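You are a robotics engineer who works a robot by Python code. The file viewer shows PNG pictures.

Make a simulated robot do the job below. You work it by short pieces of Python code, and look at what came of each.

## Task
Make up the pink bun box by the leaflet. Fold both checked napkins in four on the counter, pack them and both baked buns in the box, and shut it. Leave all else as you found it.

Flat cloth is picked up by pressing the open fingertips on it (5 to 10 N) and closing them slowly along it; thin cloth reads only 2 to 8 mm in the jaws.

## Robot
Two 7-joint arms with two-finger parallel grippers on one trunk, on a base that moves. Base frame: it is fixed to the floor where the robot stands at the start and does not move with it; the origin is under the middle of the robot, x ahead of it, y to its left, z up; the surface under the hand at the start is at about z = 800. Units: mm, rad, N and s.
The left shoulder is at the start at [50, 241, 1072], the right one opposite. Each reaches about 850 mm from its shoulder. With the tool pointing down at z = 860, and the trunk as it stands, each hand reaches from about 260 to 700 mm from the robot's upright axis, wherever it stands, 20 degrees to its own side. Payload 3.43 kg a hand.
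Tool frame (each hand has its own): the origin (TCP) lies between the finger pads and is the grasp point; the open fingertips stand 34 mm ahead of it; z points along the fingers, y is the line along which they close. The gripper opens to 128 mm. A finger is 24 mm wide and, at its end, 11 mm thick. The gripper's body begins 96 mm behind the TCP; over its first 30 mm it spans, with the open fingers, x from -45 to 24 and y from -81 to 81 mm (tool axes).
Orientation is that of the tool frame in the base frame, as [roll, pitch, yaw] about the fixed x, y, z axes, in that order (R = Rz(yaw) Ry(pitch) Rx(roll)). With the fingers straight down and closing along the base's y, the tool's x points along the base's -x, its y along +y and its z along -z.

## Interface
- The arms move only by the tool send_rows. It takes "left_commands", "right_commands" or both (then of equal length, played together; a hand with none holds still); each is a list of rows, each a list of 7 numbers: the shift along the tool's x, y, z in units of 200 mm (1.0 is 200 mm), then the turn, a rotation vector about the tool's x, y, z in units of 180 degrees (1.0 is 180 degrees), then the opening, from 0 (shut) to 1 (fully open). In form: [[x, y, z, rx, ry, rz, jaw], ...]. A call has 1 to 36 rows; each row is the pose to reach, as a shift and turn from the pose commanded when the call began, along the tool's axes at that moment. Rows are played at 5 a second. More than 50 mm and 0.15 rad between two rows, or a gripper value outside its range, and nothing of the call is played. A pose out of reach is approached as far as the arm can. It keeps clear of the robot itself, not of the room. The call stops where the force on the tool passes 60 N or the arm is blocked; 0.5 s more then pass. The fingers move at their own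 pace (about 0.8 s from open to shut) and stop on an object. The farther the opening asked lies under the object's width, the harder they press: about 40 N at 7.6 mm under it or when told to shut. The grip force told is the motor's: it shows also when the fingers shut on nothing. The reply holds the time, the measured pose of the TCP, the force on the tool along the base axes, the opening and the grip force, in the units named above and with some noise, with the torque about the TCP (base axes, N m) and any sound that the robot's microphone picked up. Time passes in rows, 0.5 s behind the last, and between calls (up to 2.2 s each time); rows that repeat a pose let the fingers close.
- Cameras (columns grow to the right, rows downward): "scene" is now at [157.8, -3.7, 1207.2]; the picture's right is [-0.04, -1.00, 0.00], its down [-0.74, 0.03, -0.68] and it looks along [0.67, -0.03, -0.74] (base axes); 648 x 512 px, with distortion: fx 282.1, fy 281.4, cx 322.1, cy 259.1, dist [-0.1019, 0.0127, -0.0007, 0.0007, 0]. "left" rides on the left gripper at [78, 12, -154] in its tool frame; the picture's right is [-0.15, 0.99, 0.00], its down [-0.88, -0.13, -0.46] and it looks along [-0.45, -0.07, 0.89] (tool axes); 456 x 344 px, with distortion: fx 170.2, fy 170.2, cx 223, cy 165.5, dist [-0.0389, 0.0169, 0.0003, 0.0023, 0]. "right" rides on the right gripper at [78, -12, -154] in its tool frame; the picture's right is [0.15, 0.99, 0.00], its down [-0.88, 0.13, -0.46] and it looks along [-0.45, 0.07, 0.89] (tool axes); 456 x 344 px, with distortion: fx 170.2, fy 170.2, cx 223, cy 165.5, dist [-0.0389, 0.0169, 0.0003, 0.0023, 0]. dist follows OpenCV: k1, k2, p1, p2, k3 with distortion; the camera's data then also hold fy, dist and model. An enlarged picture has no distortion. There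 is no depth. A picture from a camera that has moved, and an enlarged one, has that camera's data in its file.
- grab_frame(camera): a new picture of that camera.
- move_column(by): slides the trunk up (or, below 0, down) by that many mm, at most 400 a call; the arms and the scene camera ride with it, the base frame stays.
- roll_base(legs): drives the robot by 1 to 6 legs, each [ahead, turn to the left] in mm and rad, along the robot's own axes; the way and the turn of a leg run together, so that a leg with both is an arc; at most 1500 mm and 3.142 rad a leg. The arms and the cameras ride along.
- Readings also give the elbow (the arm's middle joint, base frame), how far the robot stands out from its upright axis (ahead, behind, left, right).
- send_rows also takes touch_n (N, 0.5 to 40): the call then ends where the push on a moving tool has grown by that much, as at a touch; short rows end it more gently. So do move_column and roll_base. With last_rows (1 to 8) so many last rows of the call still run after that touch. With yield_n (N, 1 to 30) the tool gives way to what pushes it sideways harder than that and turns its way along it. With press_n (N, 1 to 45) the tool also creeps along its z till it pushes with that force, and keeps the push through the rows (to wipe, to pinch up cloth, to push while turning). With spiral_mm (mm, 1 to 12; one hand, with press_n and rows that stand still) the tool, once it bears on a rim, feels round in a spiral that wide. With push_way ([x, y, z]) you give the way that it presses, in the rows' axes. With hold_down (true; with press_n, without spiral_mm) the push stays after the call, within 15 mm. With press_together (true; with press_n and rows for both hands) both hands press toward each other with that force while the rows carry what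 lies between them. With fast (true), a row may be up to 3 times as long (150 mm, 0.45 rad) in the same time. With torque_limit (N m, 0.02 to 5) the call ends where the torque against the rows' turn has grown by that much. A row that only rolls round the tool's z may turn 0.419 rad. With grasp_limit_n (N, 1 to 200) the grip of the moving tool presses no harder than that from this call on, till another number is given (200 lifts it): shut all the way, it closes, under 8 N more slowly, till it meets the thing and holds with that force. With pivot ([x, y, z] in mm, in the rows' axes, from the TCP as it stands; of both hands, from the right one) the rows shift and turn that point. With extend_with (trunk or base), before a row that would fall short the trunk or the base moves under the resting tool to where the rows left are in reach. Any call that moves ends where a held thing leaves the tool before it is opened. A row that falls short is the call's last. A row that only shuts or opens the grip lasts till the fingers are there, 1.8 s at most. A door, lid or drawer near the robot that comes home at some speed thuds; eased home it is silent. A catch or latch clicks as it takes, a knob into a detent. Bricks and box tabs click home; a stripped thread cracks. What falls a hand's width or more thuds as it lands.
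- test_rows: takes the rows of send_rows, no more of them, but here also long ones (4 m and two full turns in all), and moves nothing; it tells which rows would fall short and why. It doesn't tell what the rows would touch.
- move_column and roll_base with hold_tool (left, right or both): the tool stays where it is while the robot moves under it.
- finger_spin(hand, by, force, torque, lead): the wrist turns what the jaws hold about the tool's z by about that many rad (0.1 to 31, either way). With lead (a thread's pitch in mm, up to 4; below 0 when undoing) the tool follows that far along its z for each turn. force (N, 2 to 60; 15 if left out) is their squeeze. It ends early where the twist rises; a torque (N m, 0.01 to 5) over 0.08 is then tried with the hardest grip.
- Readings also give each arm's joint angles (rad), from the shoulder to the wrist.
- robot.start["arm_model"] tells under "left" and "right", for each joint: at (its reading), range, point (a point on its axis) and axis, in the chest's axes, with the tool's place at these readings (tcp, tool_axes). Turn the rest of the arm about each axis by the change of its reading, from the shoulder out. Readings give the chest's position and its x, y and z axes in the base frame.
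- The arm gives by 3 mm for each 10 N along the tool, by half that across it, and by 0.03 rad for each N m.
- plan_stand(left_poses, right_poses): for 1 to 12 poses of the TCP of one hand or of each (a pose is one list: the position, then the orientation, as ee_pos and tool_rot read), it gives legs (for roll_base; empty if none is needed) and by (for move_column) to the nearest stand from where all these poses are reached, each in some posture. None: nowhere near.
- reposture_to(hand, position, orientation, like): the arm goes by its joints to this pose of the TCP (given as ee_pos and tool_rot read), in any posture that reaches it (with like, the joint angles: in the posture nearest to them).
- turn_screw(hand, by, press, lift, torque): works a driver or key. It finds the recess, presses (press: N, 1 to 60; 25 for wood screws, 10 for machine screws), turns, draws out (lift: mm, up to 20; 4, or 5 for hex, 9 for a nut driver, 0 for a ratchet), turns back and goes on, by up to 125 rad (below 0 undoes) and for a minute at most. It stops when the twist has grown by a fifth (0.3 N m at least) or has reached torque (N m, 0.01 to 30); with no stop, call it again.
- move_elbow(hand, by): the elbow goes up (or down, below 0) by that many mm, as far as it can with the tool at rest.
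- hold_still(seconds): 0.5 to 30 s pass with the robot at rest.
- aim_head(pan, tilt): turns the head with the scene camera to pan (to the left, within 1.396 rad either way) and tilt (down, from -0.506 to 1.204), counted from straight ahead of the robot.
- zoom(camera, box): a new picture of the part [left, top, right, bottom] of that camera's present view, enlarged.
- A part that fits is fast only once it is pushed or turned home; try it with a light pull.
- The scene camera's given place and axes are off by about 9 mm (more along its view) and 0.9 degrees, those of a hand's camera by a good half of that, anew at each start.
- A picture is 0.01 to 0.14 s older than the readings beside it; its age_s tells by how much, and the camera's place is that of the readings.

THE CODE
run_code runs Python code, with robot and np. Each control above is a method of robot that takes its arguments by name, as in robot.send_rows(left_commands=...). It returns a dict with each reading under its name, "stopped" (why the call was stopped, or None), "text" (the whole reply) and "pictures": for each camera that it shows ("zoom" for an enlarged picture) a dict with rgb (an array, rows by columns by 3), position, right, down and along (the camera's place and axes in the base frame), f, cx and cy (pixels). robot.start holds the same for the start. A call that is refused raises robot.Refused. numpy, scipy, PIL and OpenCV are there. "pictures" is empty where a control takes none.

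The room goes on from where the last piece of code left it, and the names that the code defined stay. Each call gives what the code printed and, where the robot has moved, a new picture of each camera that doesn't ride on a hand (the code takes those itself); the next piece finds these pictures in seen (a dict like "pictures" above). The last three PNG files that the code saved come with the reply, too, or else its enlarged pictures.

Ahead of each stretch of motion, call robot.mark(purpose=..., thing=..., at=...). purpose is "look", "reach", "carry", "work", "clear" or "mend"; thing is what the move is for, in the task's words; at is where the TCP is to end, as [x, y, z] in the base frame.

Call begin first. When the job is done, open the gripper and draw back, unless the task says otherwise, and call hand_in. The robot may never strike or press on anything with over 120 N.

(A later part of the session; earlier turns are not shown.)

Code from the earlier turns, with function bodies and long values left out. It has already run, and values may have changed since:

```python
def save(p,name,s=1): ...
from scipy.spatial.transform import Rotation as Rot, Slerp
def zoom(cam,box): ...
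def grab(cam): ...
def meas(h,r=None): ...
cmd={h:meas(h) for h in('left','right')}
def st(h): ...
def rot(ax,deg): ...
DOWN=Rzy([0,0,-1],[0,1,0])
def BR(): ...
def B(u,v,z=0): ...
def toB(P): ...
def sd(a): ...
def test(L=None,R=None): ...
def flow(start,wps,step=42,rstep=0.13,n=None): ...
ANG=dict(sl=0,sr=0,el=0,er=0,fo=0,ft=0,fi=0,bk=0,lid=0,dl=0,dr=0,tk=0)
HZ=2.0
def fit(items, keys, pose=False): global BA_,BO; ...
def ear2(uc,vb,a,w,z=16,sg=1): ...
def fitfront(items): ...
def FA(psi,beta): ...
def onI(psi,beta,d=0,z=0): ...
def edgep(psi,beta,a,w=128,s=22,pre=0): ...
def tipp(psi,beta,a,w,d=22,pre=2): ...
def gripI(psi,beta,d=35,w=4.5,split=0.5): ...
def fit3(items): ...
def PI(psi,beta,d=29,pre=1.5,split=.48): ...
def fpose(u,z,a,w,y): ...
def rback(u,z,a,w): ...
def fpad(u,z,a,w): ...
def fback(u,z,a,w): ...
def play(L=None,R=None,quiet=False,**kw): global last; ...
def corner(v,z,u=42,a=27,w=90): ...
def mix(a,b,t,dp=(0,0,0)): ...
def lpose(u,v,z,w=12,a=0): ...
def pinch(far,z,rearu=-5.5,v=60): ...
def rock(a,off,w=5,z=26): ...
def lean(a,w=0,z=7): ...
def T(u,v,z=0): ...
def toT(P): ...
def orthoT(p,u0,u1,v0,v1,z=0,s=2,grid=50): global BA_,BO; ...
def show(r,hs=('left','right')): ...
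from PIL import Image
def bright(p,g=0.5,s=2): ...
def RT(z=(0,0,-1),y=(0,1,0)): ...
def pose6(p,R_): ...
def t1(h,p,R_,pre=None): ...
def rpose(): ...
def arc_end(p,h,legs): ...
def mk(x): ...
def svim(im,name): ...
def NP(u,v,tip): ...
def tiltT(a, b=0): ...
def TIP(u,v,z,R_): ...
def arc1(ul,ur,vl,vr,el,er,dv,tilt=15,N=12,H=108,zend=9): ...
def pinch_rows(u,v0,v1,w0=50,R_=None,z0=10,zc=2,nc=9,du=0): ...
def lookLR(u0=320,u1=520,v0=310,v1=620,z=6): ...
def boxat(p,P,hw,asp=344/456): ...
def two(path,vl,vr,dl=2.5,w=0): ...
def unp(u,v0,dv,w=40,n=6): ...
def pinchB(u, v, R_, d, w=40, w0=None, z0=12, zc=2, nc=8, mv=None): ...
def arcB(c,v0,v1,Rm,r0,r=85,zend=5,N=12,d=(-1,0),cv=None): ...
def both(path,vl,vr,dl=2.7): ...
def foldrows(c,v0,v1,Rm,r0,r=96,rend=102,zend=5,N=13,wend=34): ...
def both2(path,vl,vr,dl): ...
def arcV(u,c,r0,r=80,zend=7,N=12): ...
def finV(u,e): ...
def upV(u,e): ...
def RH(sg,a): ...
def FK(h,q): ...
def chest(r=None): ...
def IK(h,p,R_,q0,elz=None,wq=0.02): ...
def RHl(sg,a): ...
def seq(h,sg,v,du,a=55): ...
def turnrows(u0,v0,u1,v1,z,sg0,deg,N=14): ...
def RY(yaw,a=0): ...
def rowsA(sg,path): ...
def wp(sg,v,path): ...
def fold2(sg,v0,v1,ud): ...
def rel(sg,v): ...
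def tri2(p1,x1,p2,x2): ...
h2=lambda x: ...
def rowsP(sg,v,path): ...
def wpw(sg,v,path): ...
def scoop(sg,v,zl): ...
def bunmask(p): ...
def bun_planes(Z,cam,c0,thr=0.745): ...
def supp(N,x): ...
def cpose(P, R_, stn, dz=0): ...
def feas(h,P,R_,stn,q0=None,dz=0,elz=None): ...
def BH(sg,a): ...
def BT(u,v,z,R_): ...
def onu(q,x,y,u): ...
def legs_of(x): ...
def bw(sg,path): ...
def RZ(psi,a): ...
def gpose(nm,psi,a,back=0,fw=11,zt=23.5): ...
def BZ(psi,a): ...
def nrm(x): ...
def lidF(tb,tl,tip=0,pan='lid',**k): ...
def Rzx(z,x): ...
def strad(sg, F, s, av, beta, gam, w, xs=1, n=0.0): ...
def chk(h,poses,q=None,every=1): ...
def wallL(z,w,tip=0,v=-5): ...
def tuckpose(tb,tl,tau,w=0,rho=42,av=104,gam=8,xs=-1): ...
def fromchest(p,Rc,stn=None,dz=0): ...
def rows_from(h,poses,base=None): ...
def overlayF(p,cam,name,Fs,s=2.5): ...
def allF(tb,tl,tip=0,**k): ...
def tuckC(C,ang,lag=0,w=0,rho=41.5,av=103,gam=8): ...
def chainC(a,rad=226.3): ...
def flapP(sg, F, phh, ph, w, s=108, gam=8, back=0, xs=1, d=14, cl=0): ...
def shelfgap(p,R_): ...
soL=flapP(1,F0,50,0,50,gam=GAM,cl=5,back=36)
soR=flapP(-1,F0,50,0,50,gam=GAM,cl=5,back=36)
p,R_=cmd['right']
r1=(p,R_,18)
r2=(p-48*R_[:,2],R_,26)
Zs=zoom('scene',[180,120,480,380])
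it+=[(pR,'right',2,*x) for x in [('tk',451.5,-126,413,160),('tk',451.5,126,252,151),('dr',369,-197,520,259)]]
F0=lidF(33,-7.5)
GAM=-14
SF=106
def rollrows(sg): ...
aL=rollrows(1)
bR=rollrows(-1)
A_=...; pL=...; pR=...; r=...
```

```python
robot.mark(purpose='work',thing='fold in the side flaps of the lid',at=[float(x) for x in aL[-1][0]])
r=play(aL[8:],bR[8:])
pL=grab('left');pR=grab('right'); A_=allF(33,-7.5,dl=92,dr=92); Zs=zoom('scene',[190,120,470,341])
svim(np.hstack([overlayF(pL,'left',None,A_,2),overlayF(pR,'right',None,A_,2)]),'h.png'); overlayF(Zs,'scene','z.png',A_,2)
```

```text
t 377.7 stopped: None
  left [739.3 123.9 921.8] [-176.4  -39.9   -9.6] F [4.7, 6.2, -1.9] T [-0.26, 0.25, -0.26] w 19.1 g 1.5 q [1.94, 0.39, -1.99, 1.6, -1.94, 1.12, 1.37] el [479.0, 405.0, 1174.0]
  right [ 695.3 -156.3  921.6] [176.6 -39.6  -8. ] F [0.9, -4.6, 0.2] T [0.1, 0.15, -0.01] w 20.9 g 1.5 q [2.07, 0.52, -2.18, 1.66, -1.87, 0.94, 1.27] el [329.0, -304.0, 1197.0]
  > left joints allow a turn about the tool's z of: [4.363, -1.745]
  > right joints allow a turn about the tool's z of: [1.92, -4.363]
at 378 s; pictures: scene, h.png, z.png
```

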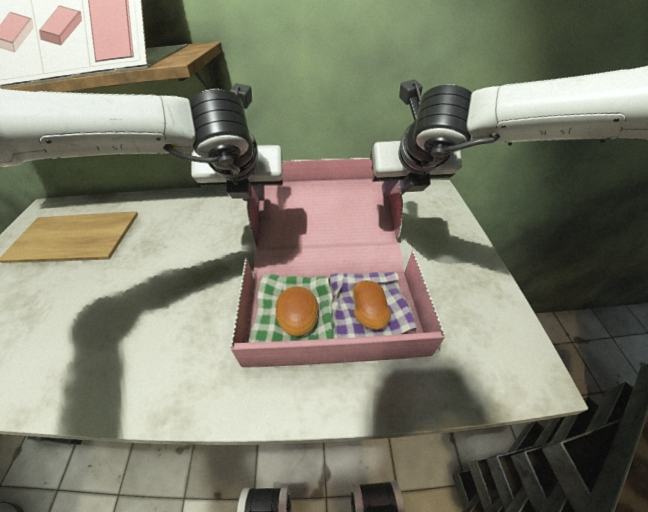

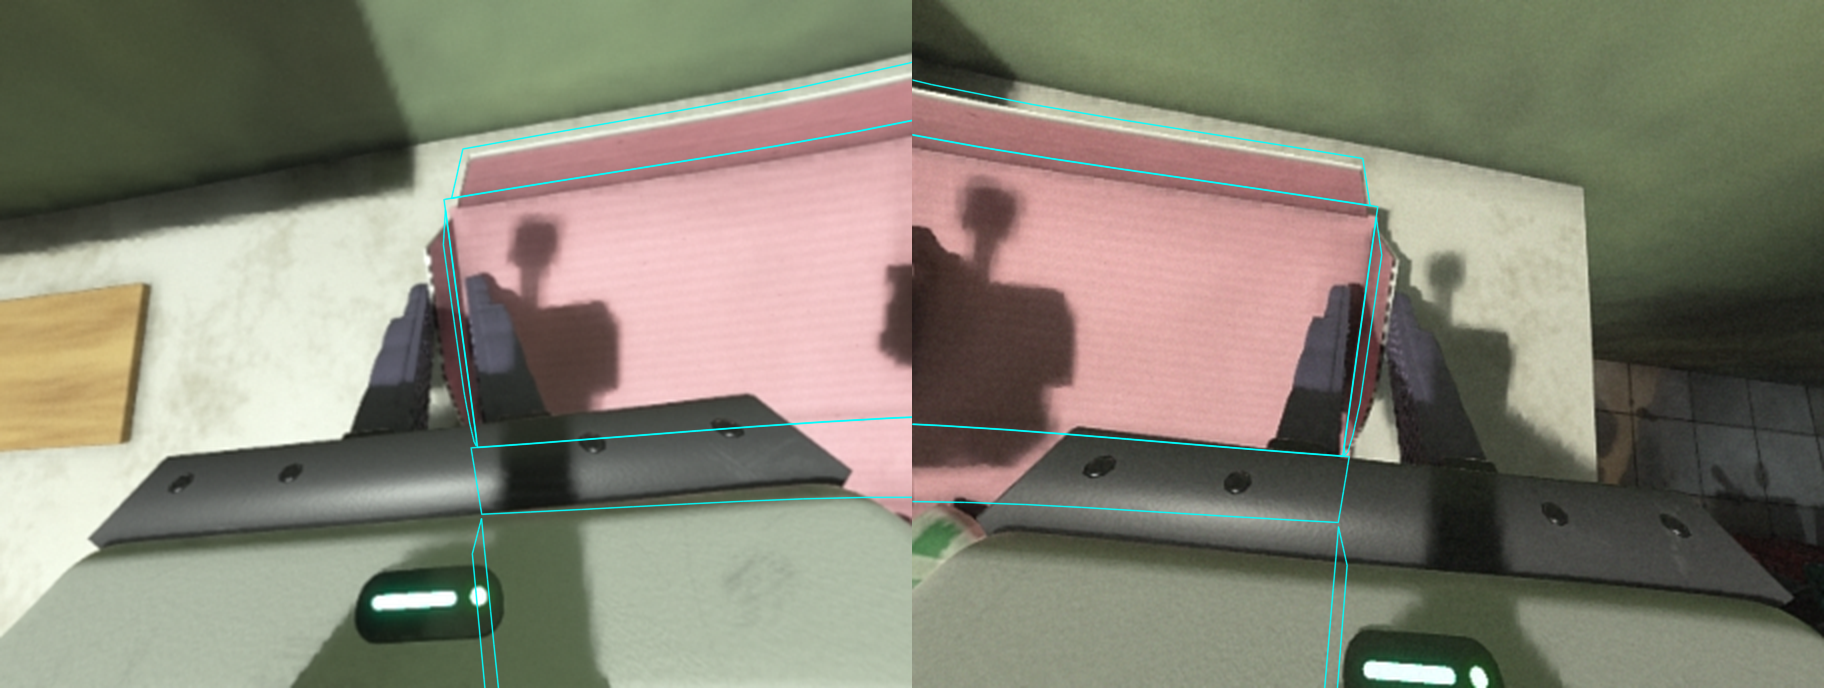

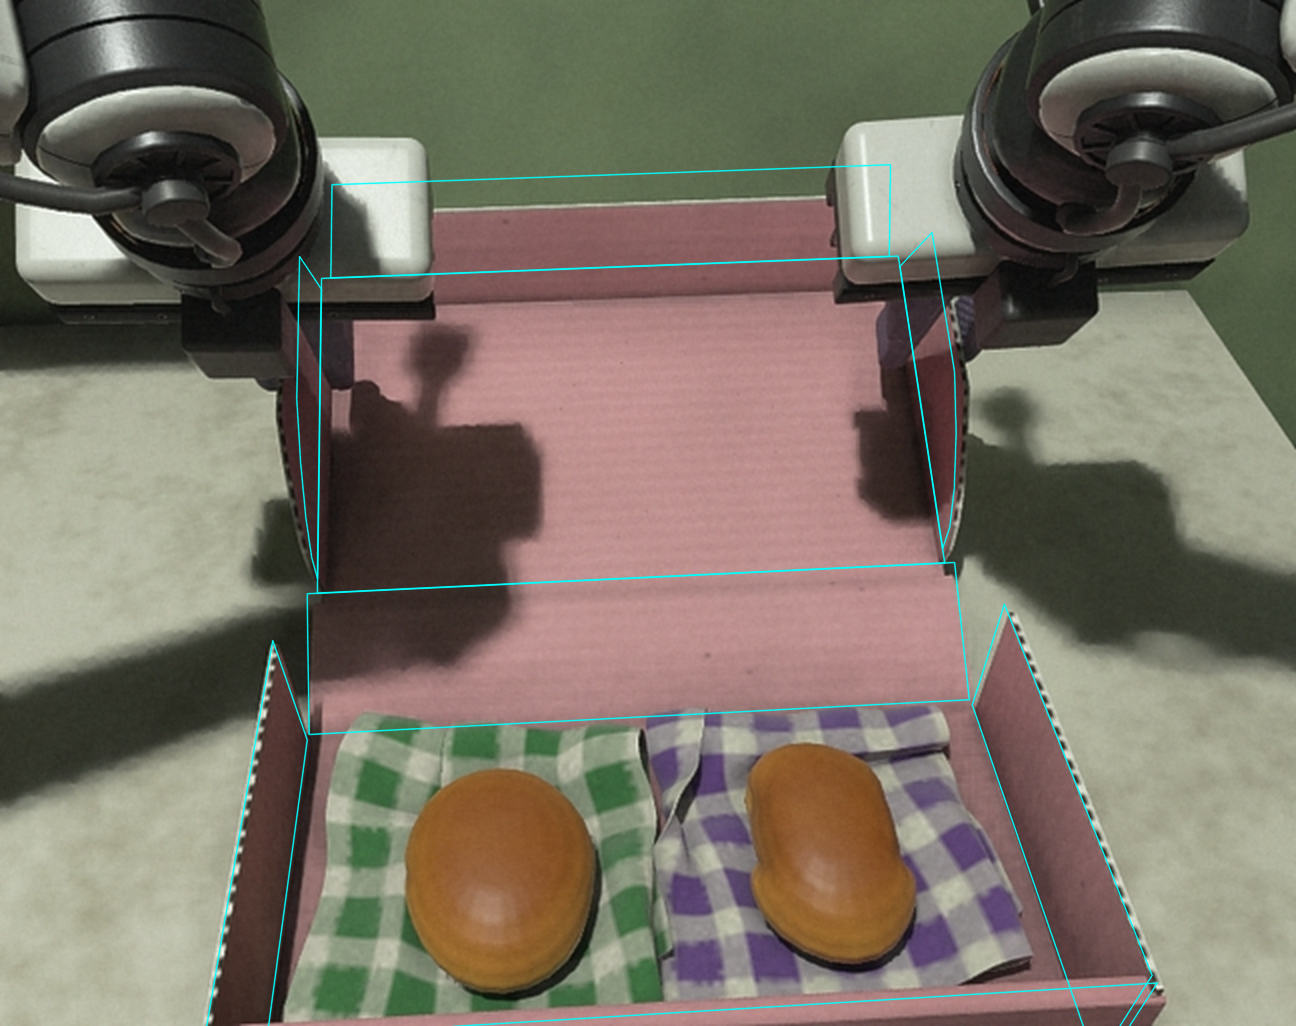

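```python
r=play([aL[-1]],[bR[-1]],grasp_limit_n=200)
pL=grab('left');pR=grab('right'); Zs=zoom('scene',[190,120,470,341])
ZL=zoom('left',[160,60,300,230]); ZR=zoom('right',[160,60,300,230])
im=Image.new('RGB',(1824,700)); im.paste(bright(ZL,1,2),(0,0)); im.paste(bright(ZR,0.9,2),(912,0)); im.save('h.png'); save(Zs,'z.png',2)
```

```text
t 380.2 stopped: None
  left [738.2 121.3 920.6] [-176.8  -39.5   -9.7] F [3.9, 1.8, 0.1] T [-0.47, 0.18, -0.39] w 2.2 g 17.7 q [1.94, 0.39, -1.99, 1.59, -1.94, 1.12, 1.36] el [479.0, 405.0, 1173.0]
  right [ 694.9 -154.2  920.9] [177.  -39.5  -7.9] F [0.7, 0.2, 0.4] T [0.24, 0.09, 0.23] w 1.8 g 40.6 q [2.07, 0.53, -2.17, 1.66, -1.87, 0.93, 1.27] el [328.0, -305.0, 1196.0]
  > left joints allow a turn about the tool's z of: [4.363, -1.745]
  > right joints allow a turn about the tool's z of: [1.92, -4.363]
  >> left_mean force: [3.95, 2.28, 0.13]
  >> right_mean force: [0.87, -0.54, 0.17]
at 380 s; pictures: scene, h.png, z.png
```

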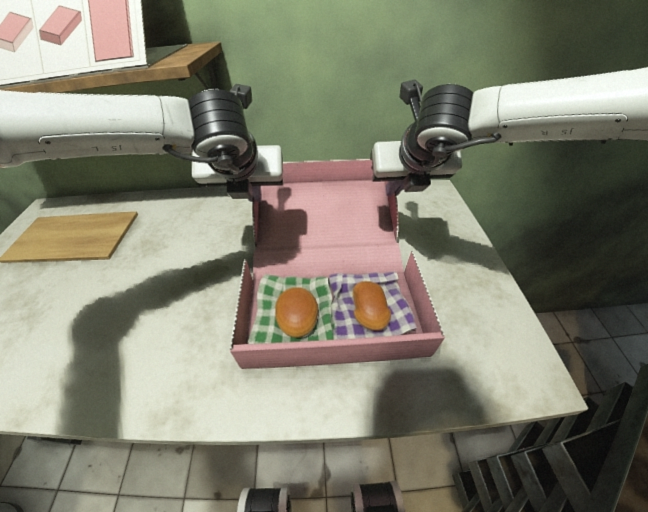

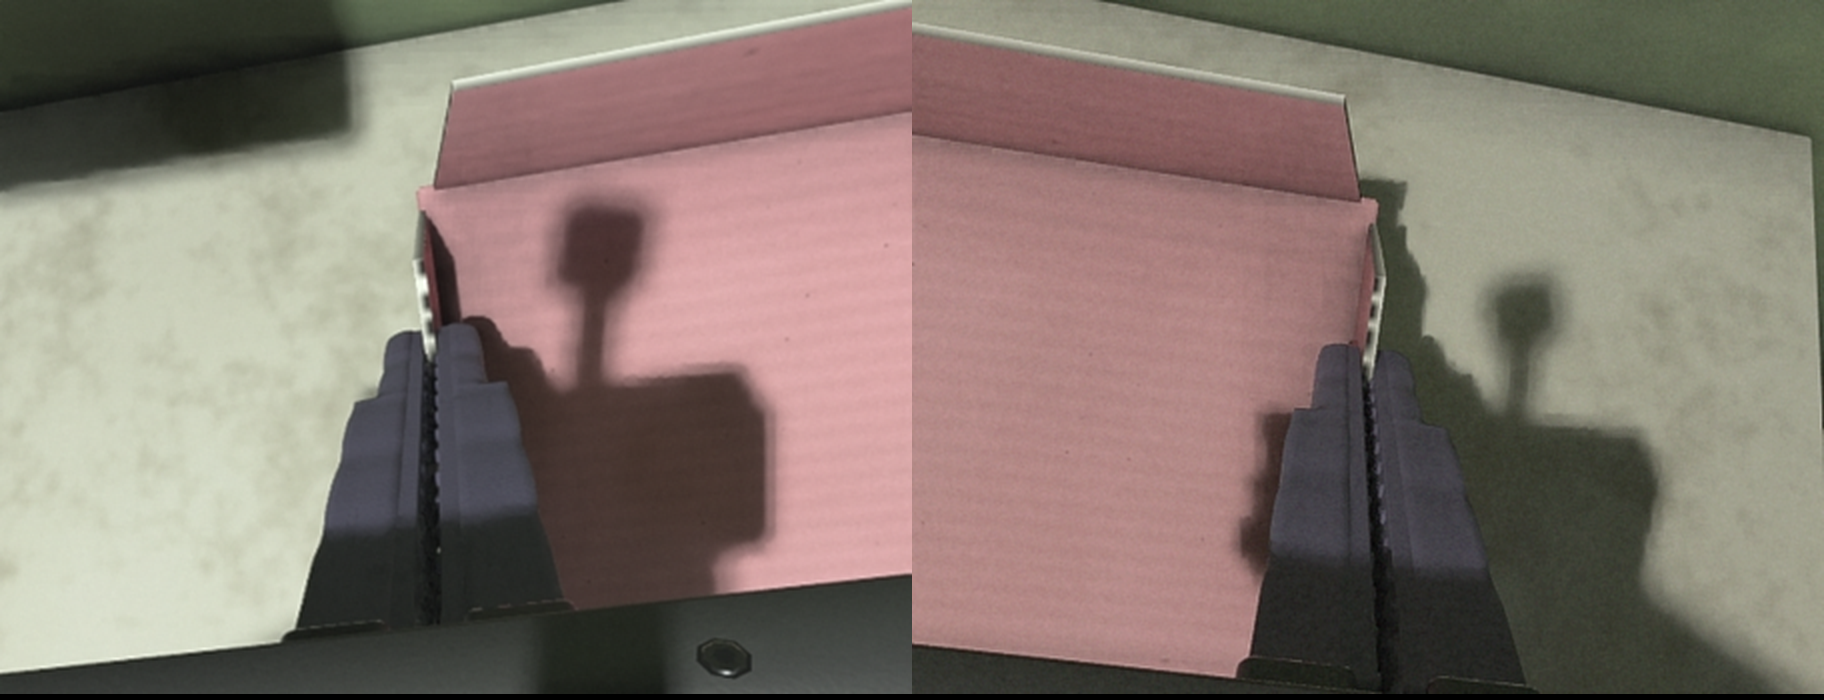

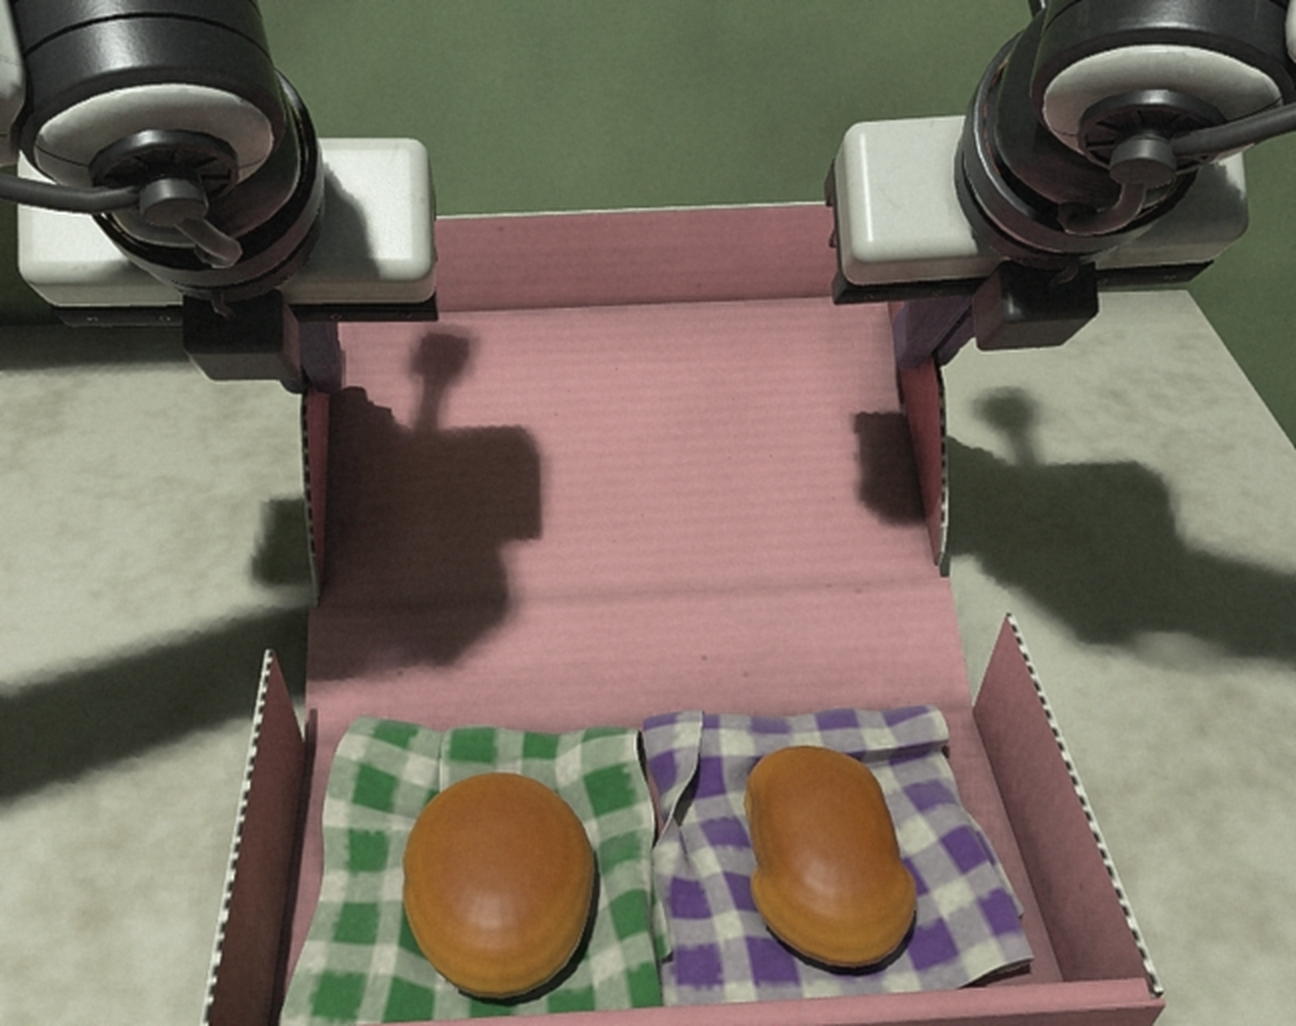

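```python
def RO(sg,lean,tilt=20,psi=15): return BR()@rot([1,0,0],-sg*tilt)@rot([0,1,0],-lean)@rot([0,0,1],180+sg*psi)@DOWN
def pin(sg,F,s,n,av,lean,tilt=20,w=0):
    R_=RO(sg,lean,tilt); P=B(*(F@np.array([233+s,sg*av,HZ+n,1]))[:3])
    return (P-R_@np.array([-12,sg*(11+w/2),34.]),R_,w)
R_=RO(1,35); print(BR().T@R_)
def trans(sg):
    h='left' if sg>0 else 'right'; p,R_=cmd[h]
    o=(p,R_,86); a=[o]
    k1=(p-40*R_[:,2]+BR()@np.array([0,sg*6,0]),R_,80)
    k2=pin(sg,F0,116,62,168,36,12,30); k3=pin(sg,F0,120,52,196,35,20,0)
    return a+flow(o,[k1,k2,k3],20,0.08,10)
aL=trans(1); bR=trans(-1)
print(len(aL),len(bR),'shelf gap',min(shelfgap(p,R_) for p,R_,w in aL+[pin(1,F0,120,13,188,35)])); q=chk('left',aL,None,3); q=chk('right',bR,None,3)
r=test(list(aL),list(bR))
```

```text
[[ 0.8  0.2  0.6]
 [ 0.4 -0.9 -0.3]
 [ 0.4  0.5 -0.8]]
11 11 shelf gap 0.0
0 tips [312. 142.  95.] wristT [557. 231. 303.] camB [253. 131. 289.] low 84 err 0.0 0.000 [ 1.9  0.4 -2.   1.6 -1.9  1.1  1.4]
3 tips [287. 149. 128.] wristT [534. 245. 338.] camB [229. 148. 324.] low 121 err 0.0 0.000 [ 2.   0.5 -1.9  1.7 -1.9  1.2  1.4]
6 tips [296. 178. 137.] wristT [549. 306. 352.] camB [245. 216. 331.] low 122 err 0.0 0.000 [ 2.   0.6 -1.9  1.7 -1.8  1.1  1.4]
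9 tips [313. 207. 136.] wristT [571. 379. 346.] camB [266. 287. 317.] low 124 err 0.0 0.000 [ 1.9  0.8 -1.8  1.6 -1.6  0.9  1.3]
0 tips [ 312. -142.   95.] wristT [562. -25. 303.] camB [ 253. -131.  289.] low 84 err 0.0 0.000 [ 2.1  0.5 -2.2  1.6 -1.9  0.9  1.3]
3 tips [ 287. -147.  128.] wristT [539. -38. 338.] camB [ 230. -145.  324.] low 121 err 0.0 0.000 [ 2.1  0.6 -2.1  1.7 -1.8  1.   1.3]
6 tips [ 297. -176.  137.] wristT [557. -99. 352.] camB [ 245. -214.  331.] low 122 err 0.0 0.000 [ 2.1  0.7 -2.1  1.7 -1.6  0.9  1.2]
9 tips [ 313. -207.  136.] wristT [ 581. -172.  346.] camB [ 266. -287.  317.] low 124 err 0.0 0.000 [ 2.   0.9 -2.   1.5 -1.4  0.8  1. ]
every row is in reach
at 380 s; pictures: scene
```

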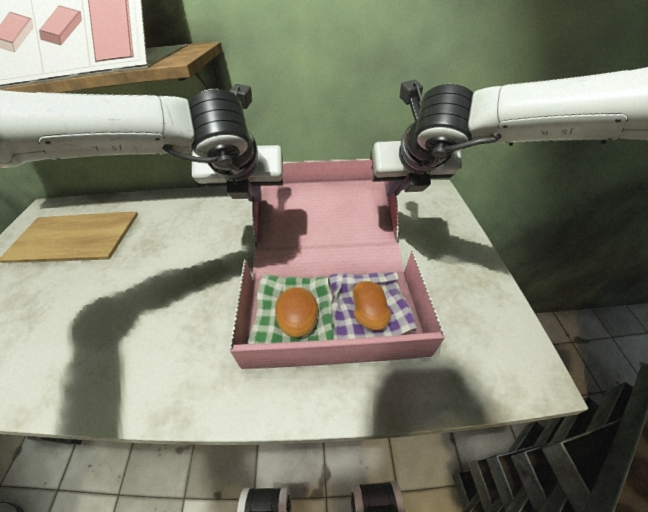

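```python
def trans(sg):
    h='left' if sg>0 else 'right'; p,R_=cmd[h]
    o=(p,R_,86); a=[o]
    k1=(p-40*R_[:,2]+BR()@np.array([0,sg*6,0]),R_,80)
    k2=pin(sg,F0,104,60,166,46,12,30); k3=pin(sg,F0,114,48,196,50,20,0)
    return a+flow(o,[k1,k2,k3],20,0.08,10)
aL=trans(1); bR=trans(-1)
g=min(shelfgap(p,R_) for p,R_,w in aL+[pin(1,F0,124,13,188,50),pin(1,F0,126,28,141,48)]); print(len(aL),len(bR),'shelf gap',g)
r=test(list(aL),list(bR))
if g>25 and 'every row is in reach' in r['text']:
    robot.mark(purpose='reach',thing='outer sides of the lid flaps',at=[float(x) for x in aL[-1][0]])
    r=play(aL,bR)
    pL=grab('left');pR=grab('right'); A_=allF(33,-7.5,dl=43,dr=43); Zs=zoom('scene',[190,120,470,380])
    svim(np.hstack([overlayF(pL,'left',None,A_,2),overlayF(pR,'right',None,A_,2)]),'h.png'); overlayF(Zs,'scene','z.png',A_,2)
```

```text
11 11 shelf gap 31.96144143709305
every row is in reach
t 384.3 stopped: None
  left [743.7 199.7 950.5] [139.7 -37.5  29.6] F [2.1, 2.7, -2.2] T [-0.38, -0.36, -0.26] w 0.0 g 31.3 q [1.87, 0.88, -1.89, 1.88, -2.2, 0.82, 1.78] el [430.0, 540.0, 1132.0]
  right [ 677.2 -232.   951.1] [-139.2  -37.4  -47.7] F [2.0, -1.0, 1.4] T [-0.1, 0.41, 0.06] w 0.0 g 31.7 q [2.03, 1.0, -2.1, 1.82, -2.02, 0.61, 1.54] el [231.0, -399.0, 1146.0]
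  > left joints allow a turn about the tool's z of: [5.236, -1.396]
  > right joints allow a turn about the tool's z of: [1.571, -4.712]
at 384 s; pictures: scene, h.png, z.png
```

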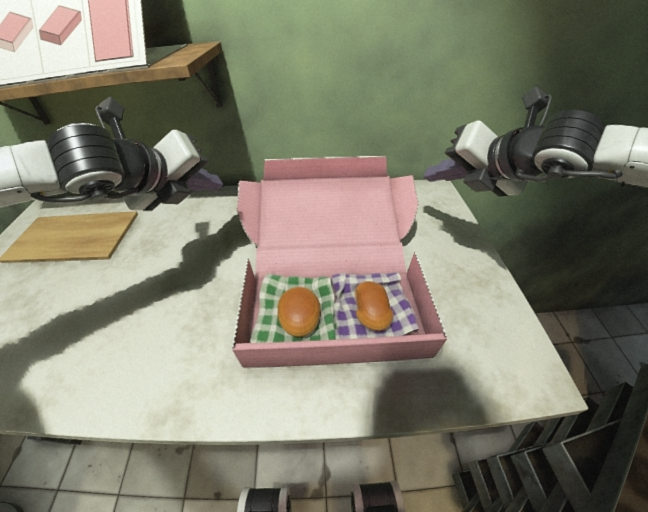

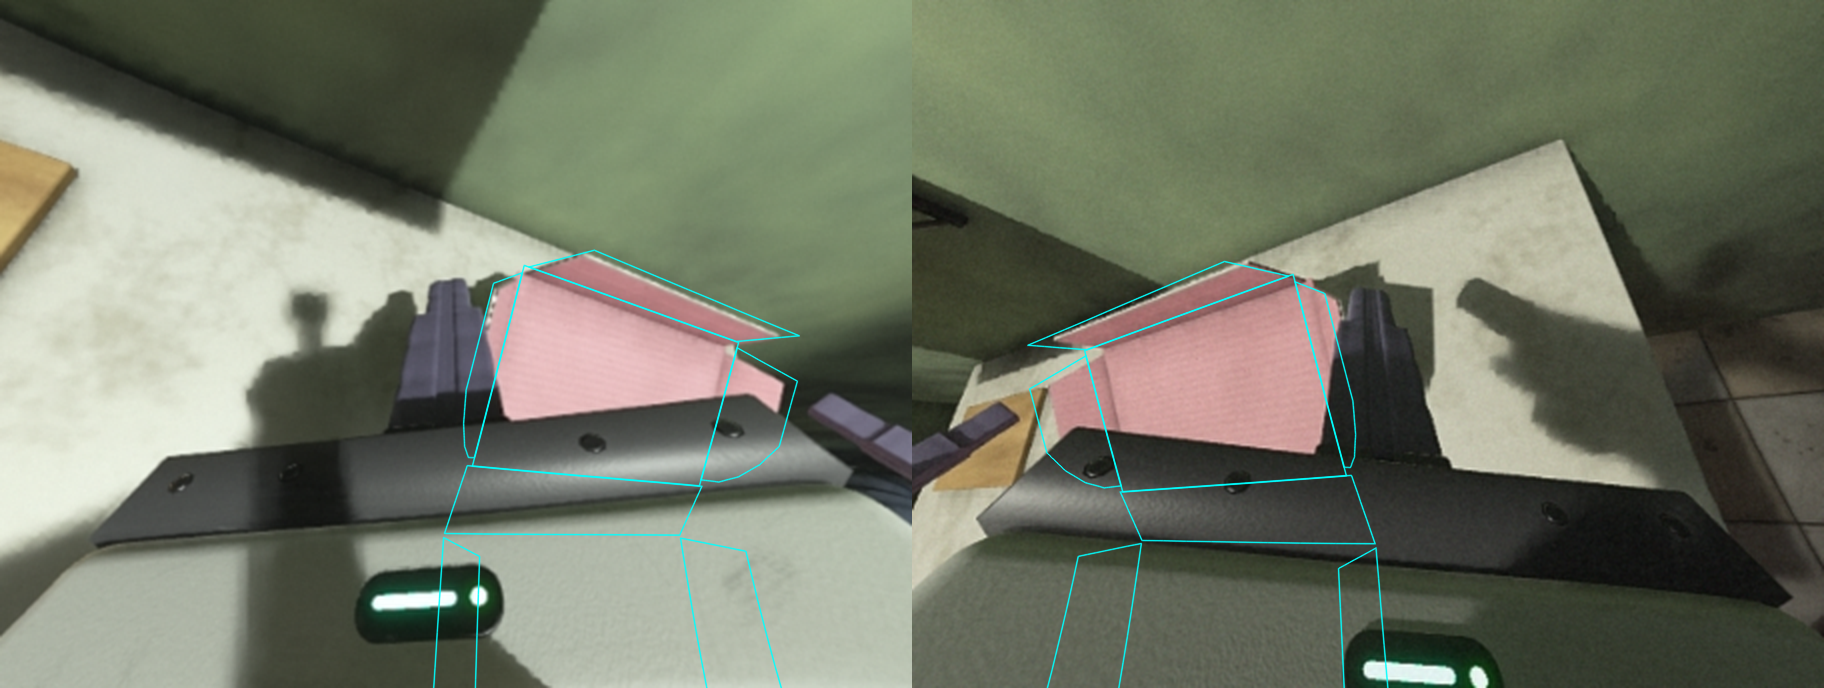

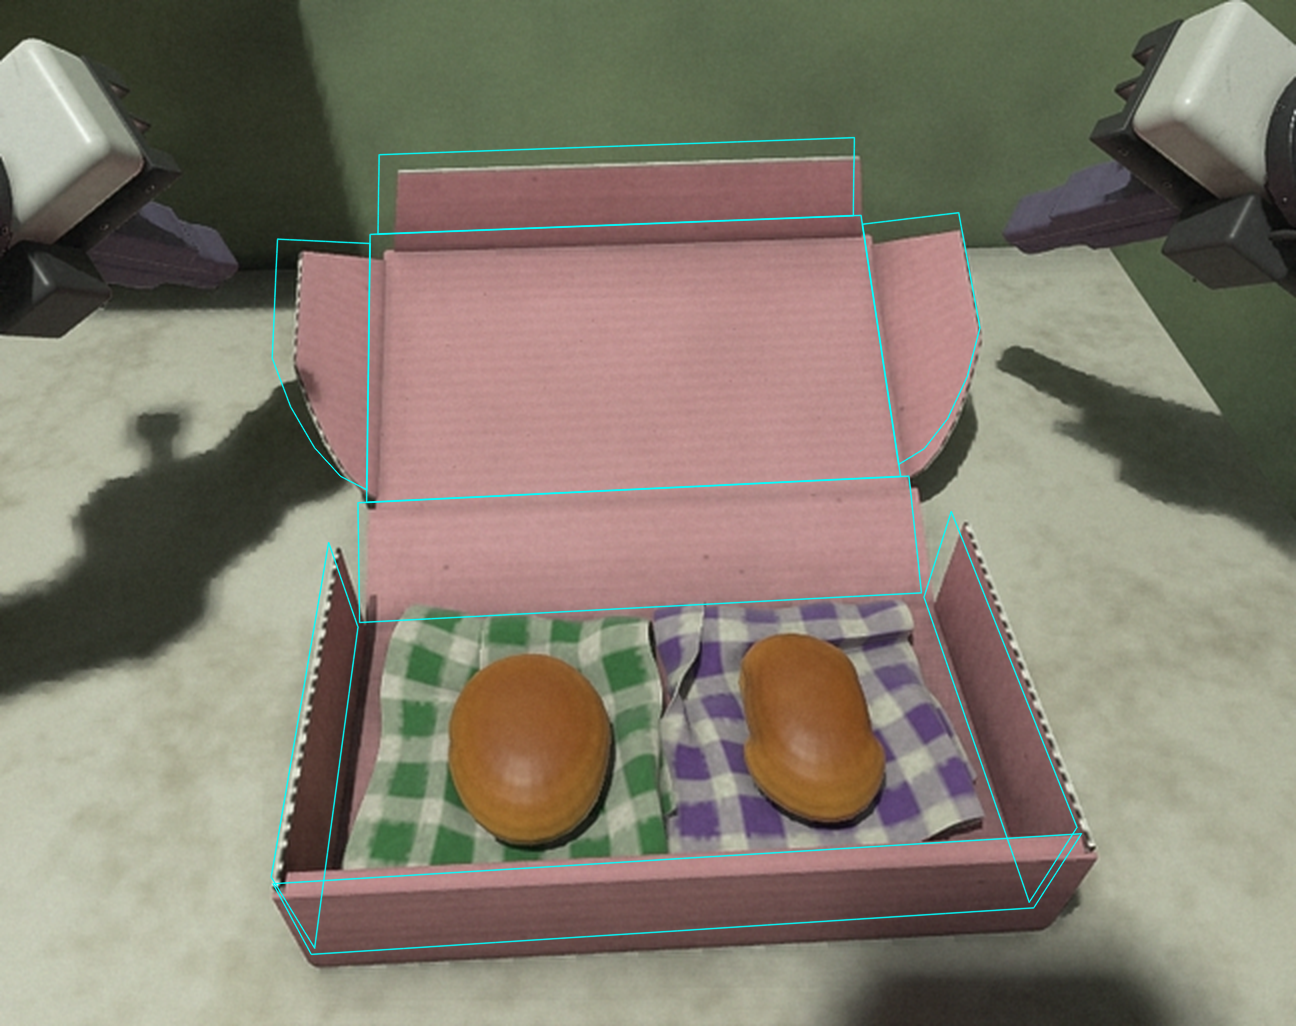

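```python
ANG.update(dl=50,dr=50)
it=[(Zs,'scene',2,*x) for x in [('tk',451.5,126,399,171),('tk',451.5,-126,859,157),('lid',396,141.5,386,251),('lid',396,-141.5,871,236),('dl',369,197,302,253),('dl',299,197,297,366),('dr',369,-197,959,231),('dr',299,-197,980,338),('bk',233,146,367,509),('bk',233,-146,918,489),('sl',167,209.3,338,549),('sr',167,-209.3,964,523),('sl',0.5,209.3,276,886),('sr',0.5,-209.3,1092,847)]]
it+=[(pL,'left',2,*x) for x in [('tk',451.5,126,584,254),('tk',451.5,-126,779,335),('dl',369,197,496,290),('dr',369,-197,784,383)]]
it+=[(pR,'right',2,*x) for x in [('tk',451.5,-126,336,262),('tk',451.5,126,144,339),('dl',369,197,135,386),('dr',369,-197,426,298)]]
fit(it,['bk','lid','tk','dl','dr','sl','sr'],pose=True)
A_=allF(ANG['bk'],ANG['lid']); svim(np.hstack([overlayF(pL,'left',None,A_,2),overlayF(pR,'right',None,A_,2)]),'h.png'); overlayF(Zs,'scene','z.png',A_,2)
```

```text
shift [-6.4 -2. ] turn -0.6121028090090336 BO [423.5  25.1 800. ] -9.398472493774658
{'bk': 25.2, 'lid': -3.3, 'tk': 76.2, 'dl': 48.2, 'dr': 47.7, 'sl': 88.1, 'sr': 90.1} res mm [-0.6  1.   0.1  0.7  0.9  3.  -2.3  2.2  0.1 -0.6 -1.3 -0.5  0.2 -0.5  1.   1.1  1.8  1.8 -0.4  0.3 -0.4 -0.3  0.3 -0.6  0.4  0.6 -0.3 -0.8 -0.8 -0.7  0.8
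  0.3  1.1 -0.9  0.9 -0.4  1.  -1.1 -3.4 -0.4  1.2 -1.7 -0.3  0. ]
at 384 s; pictures: h.png, z.png
```

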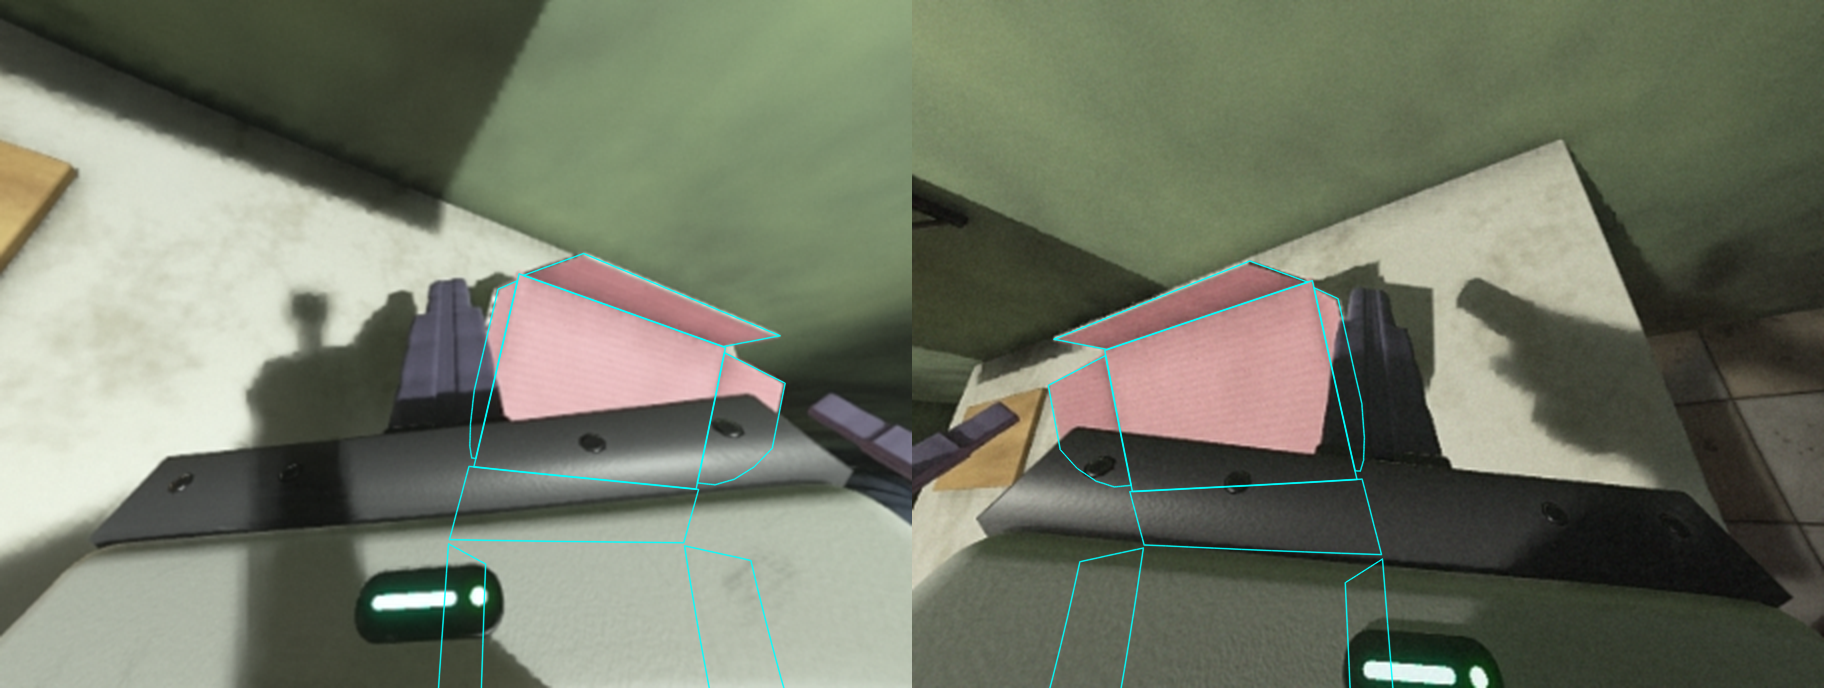

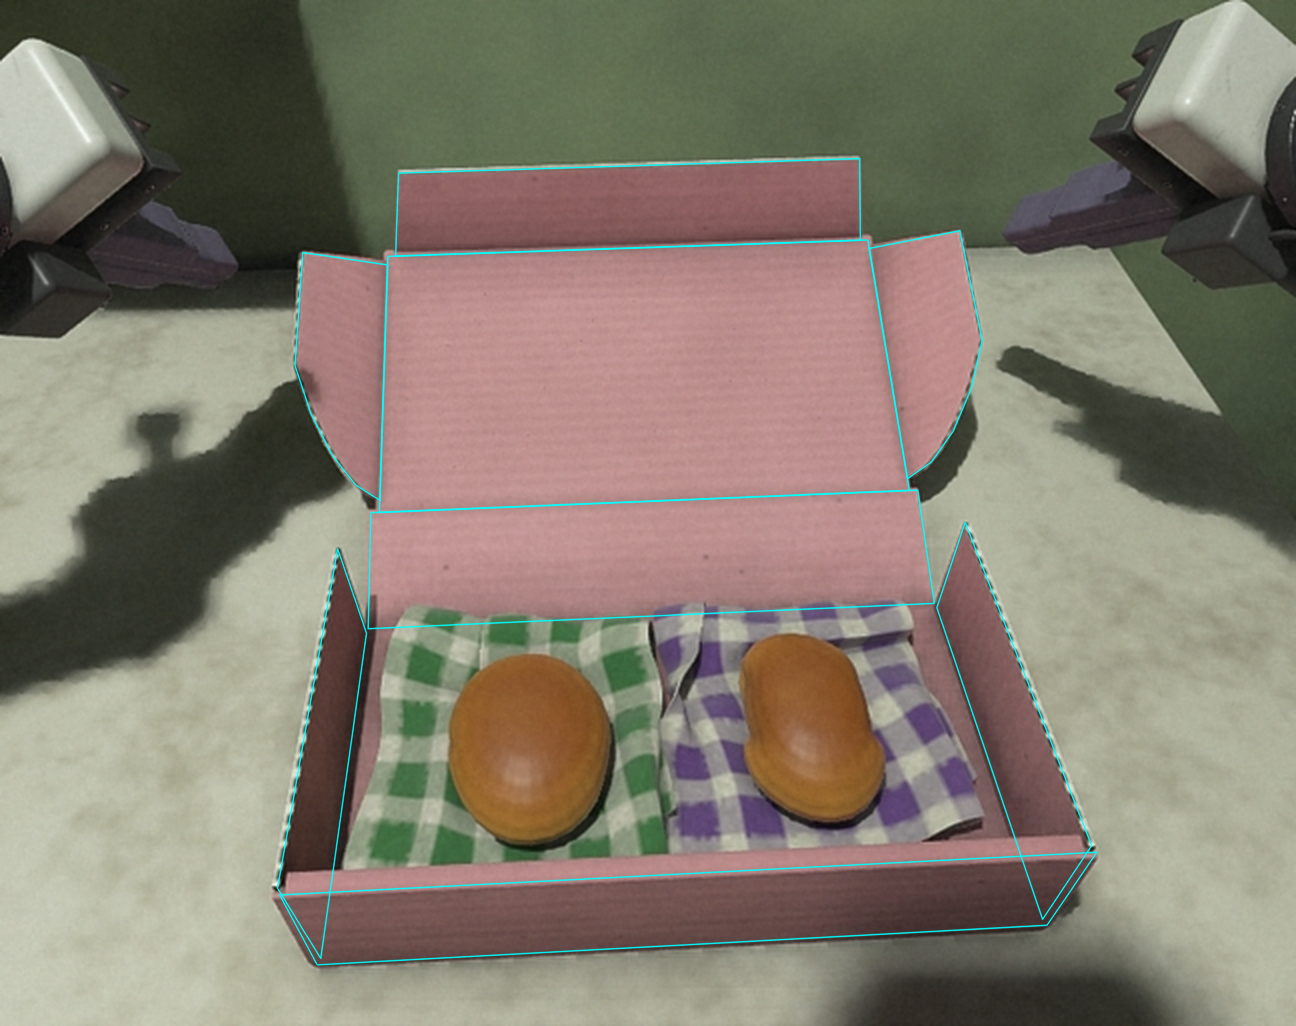

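```python
F0=lidF(25.2,-3.3); SP,NP_,AV=126,28,139.3
def pushrows(sg):
    h='left' if sg>0 else 'right'
    key=[pin(sg,F0,123,20,190,50),pin(sg,F0,SP,14,177,50),pin(sg,F0,SP,22,160,50),pin(sg,F0,SP,27,146,50),pin(sg,lidF(27,-2),SP,NP_,AV,50),pin(sg,lidF(35,2),SP,NP_,AV,49),pin(sg,lidF(45,6),SP,NP_,AV,47)]
    return flow(st(h),key,9,0.08,17)
aL=pushrows(1); bR=pushrows(-1)
g=min(shelfgap(p,R_) for p,R_,w in aL); print(len(aL),len(bR),'shelf gap',g)
r=test(list(aL),list(bR))
def pinpos(h):
    sg=1 if h=='left' else -1; p,R_=meas(h); return toB(p+R_@np.array([-12,sg*11,34.]))
if g>20 and 'every row is in reach' in r['text']:
    robot.mark(purpose='work',thing='hold the side flaps in and raise the lid',at=[float(x) for x in aL[-1][0]])
    r=play(aL,bR); print(pinpos('left'),pinpos('right'))
    pL=grab('left');pR=grab('right'); A_=allF(45,6,dl=93,dr=93); Zs=zoom('scene',[170,80,490,380])
    svim(np.hstack([overlayF(pL,'left',None,A_,2),overlayF(pR,'right',None,A_,2)]),'h.png'); overlayF(Zs,'scene','z.png',A_,2)
```

```text
17 17 shelf gap 42.2103119627436
every row is in reach
t 388.2 stopped: None
  left [699.7 146.  983.5] [141.6 -35.3  27.2] F [4.1, 5.6, -3.1] T [0.04, 0.0, -0.07] w 0.0 g 30.4 q [1.95, 0.76, -1.84, 1.96, -2.09, 0.96, 1.86] el [443.0, 512.0, 1159.0]
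  right [ 646.3 -176.4  984.4] [-141.9  -35.3  -46. ] F [1.5, -5.2, -0.2] T [0.03, 0.32, -0.1] w 0.0 g 30.6 q [2.13, 0.94, -2.06, 1.96, -1.96, 0.78, 1.66] el [235.0, -389.0, 1171.0]
  > left joints allow a turn about the tool's z of: [5.236, -1.222]
  > right joints allow a turn about the tool's z of: [1.396, -4.887]
[271.8 141.5 160.4] [ 271.8 -139.7  161.2]
at 388 s; pictures: scene, h.png, z.png
```

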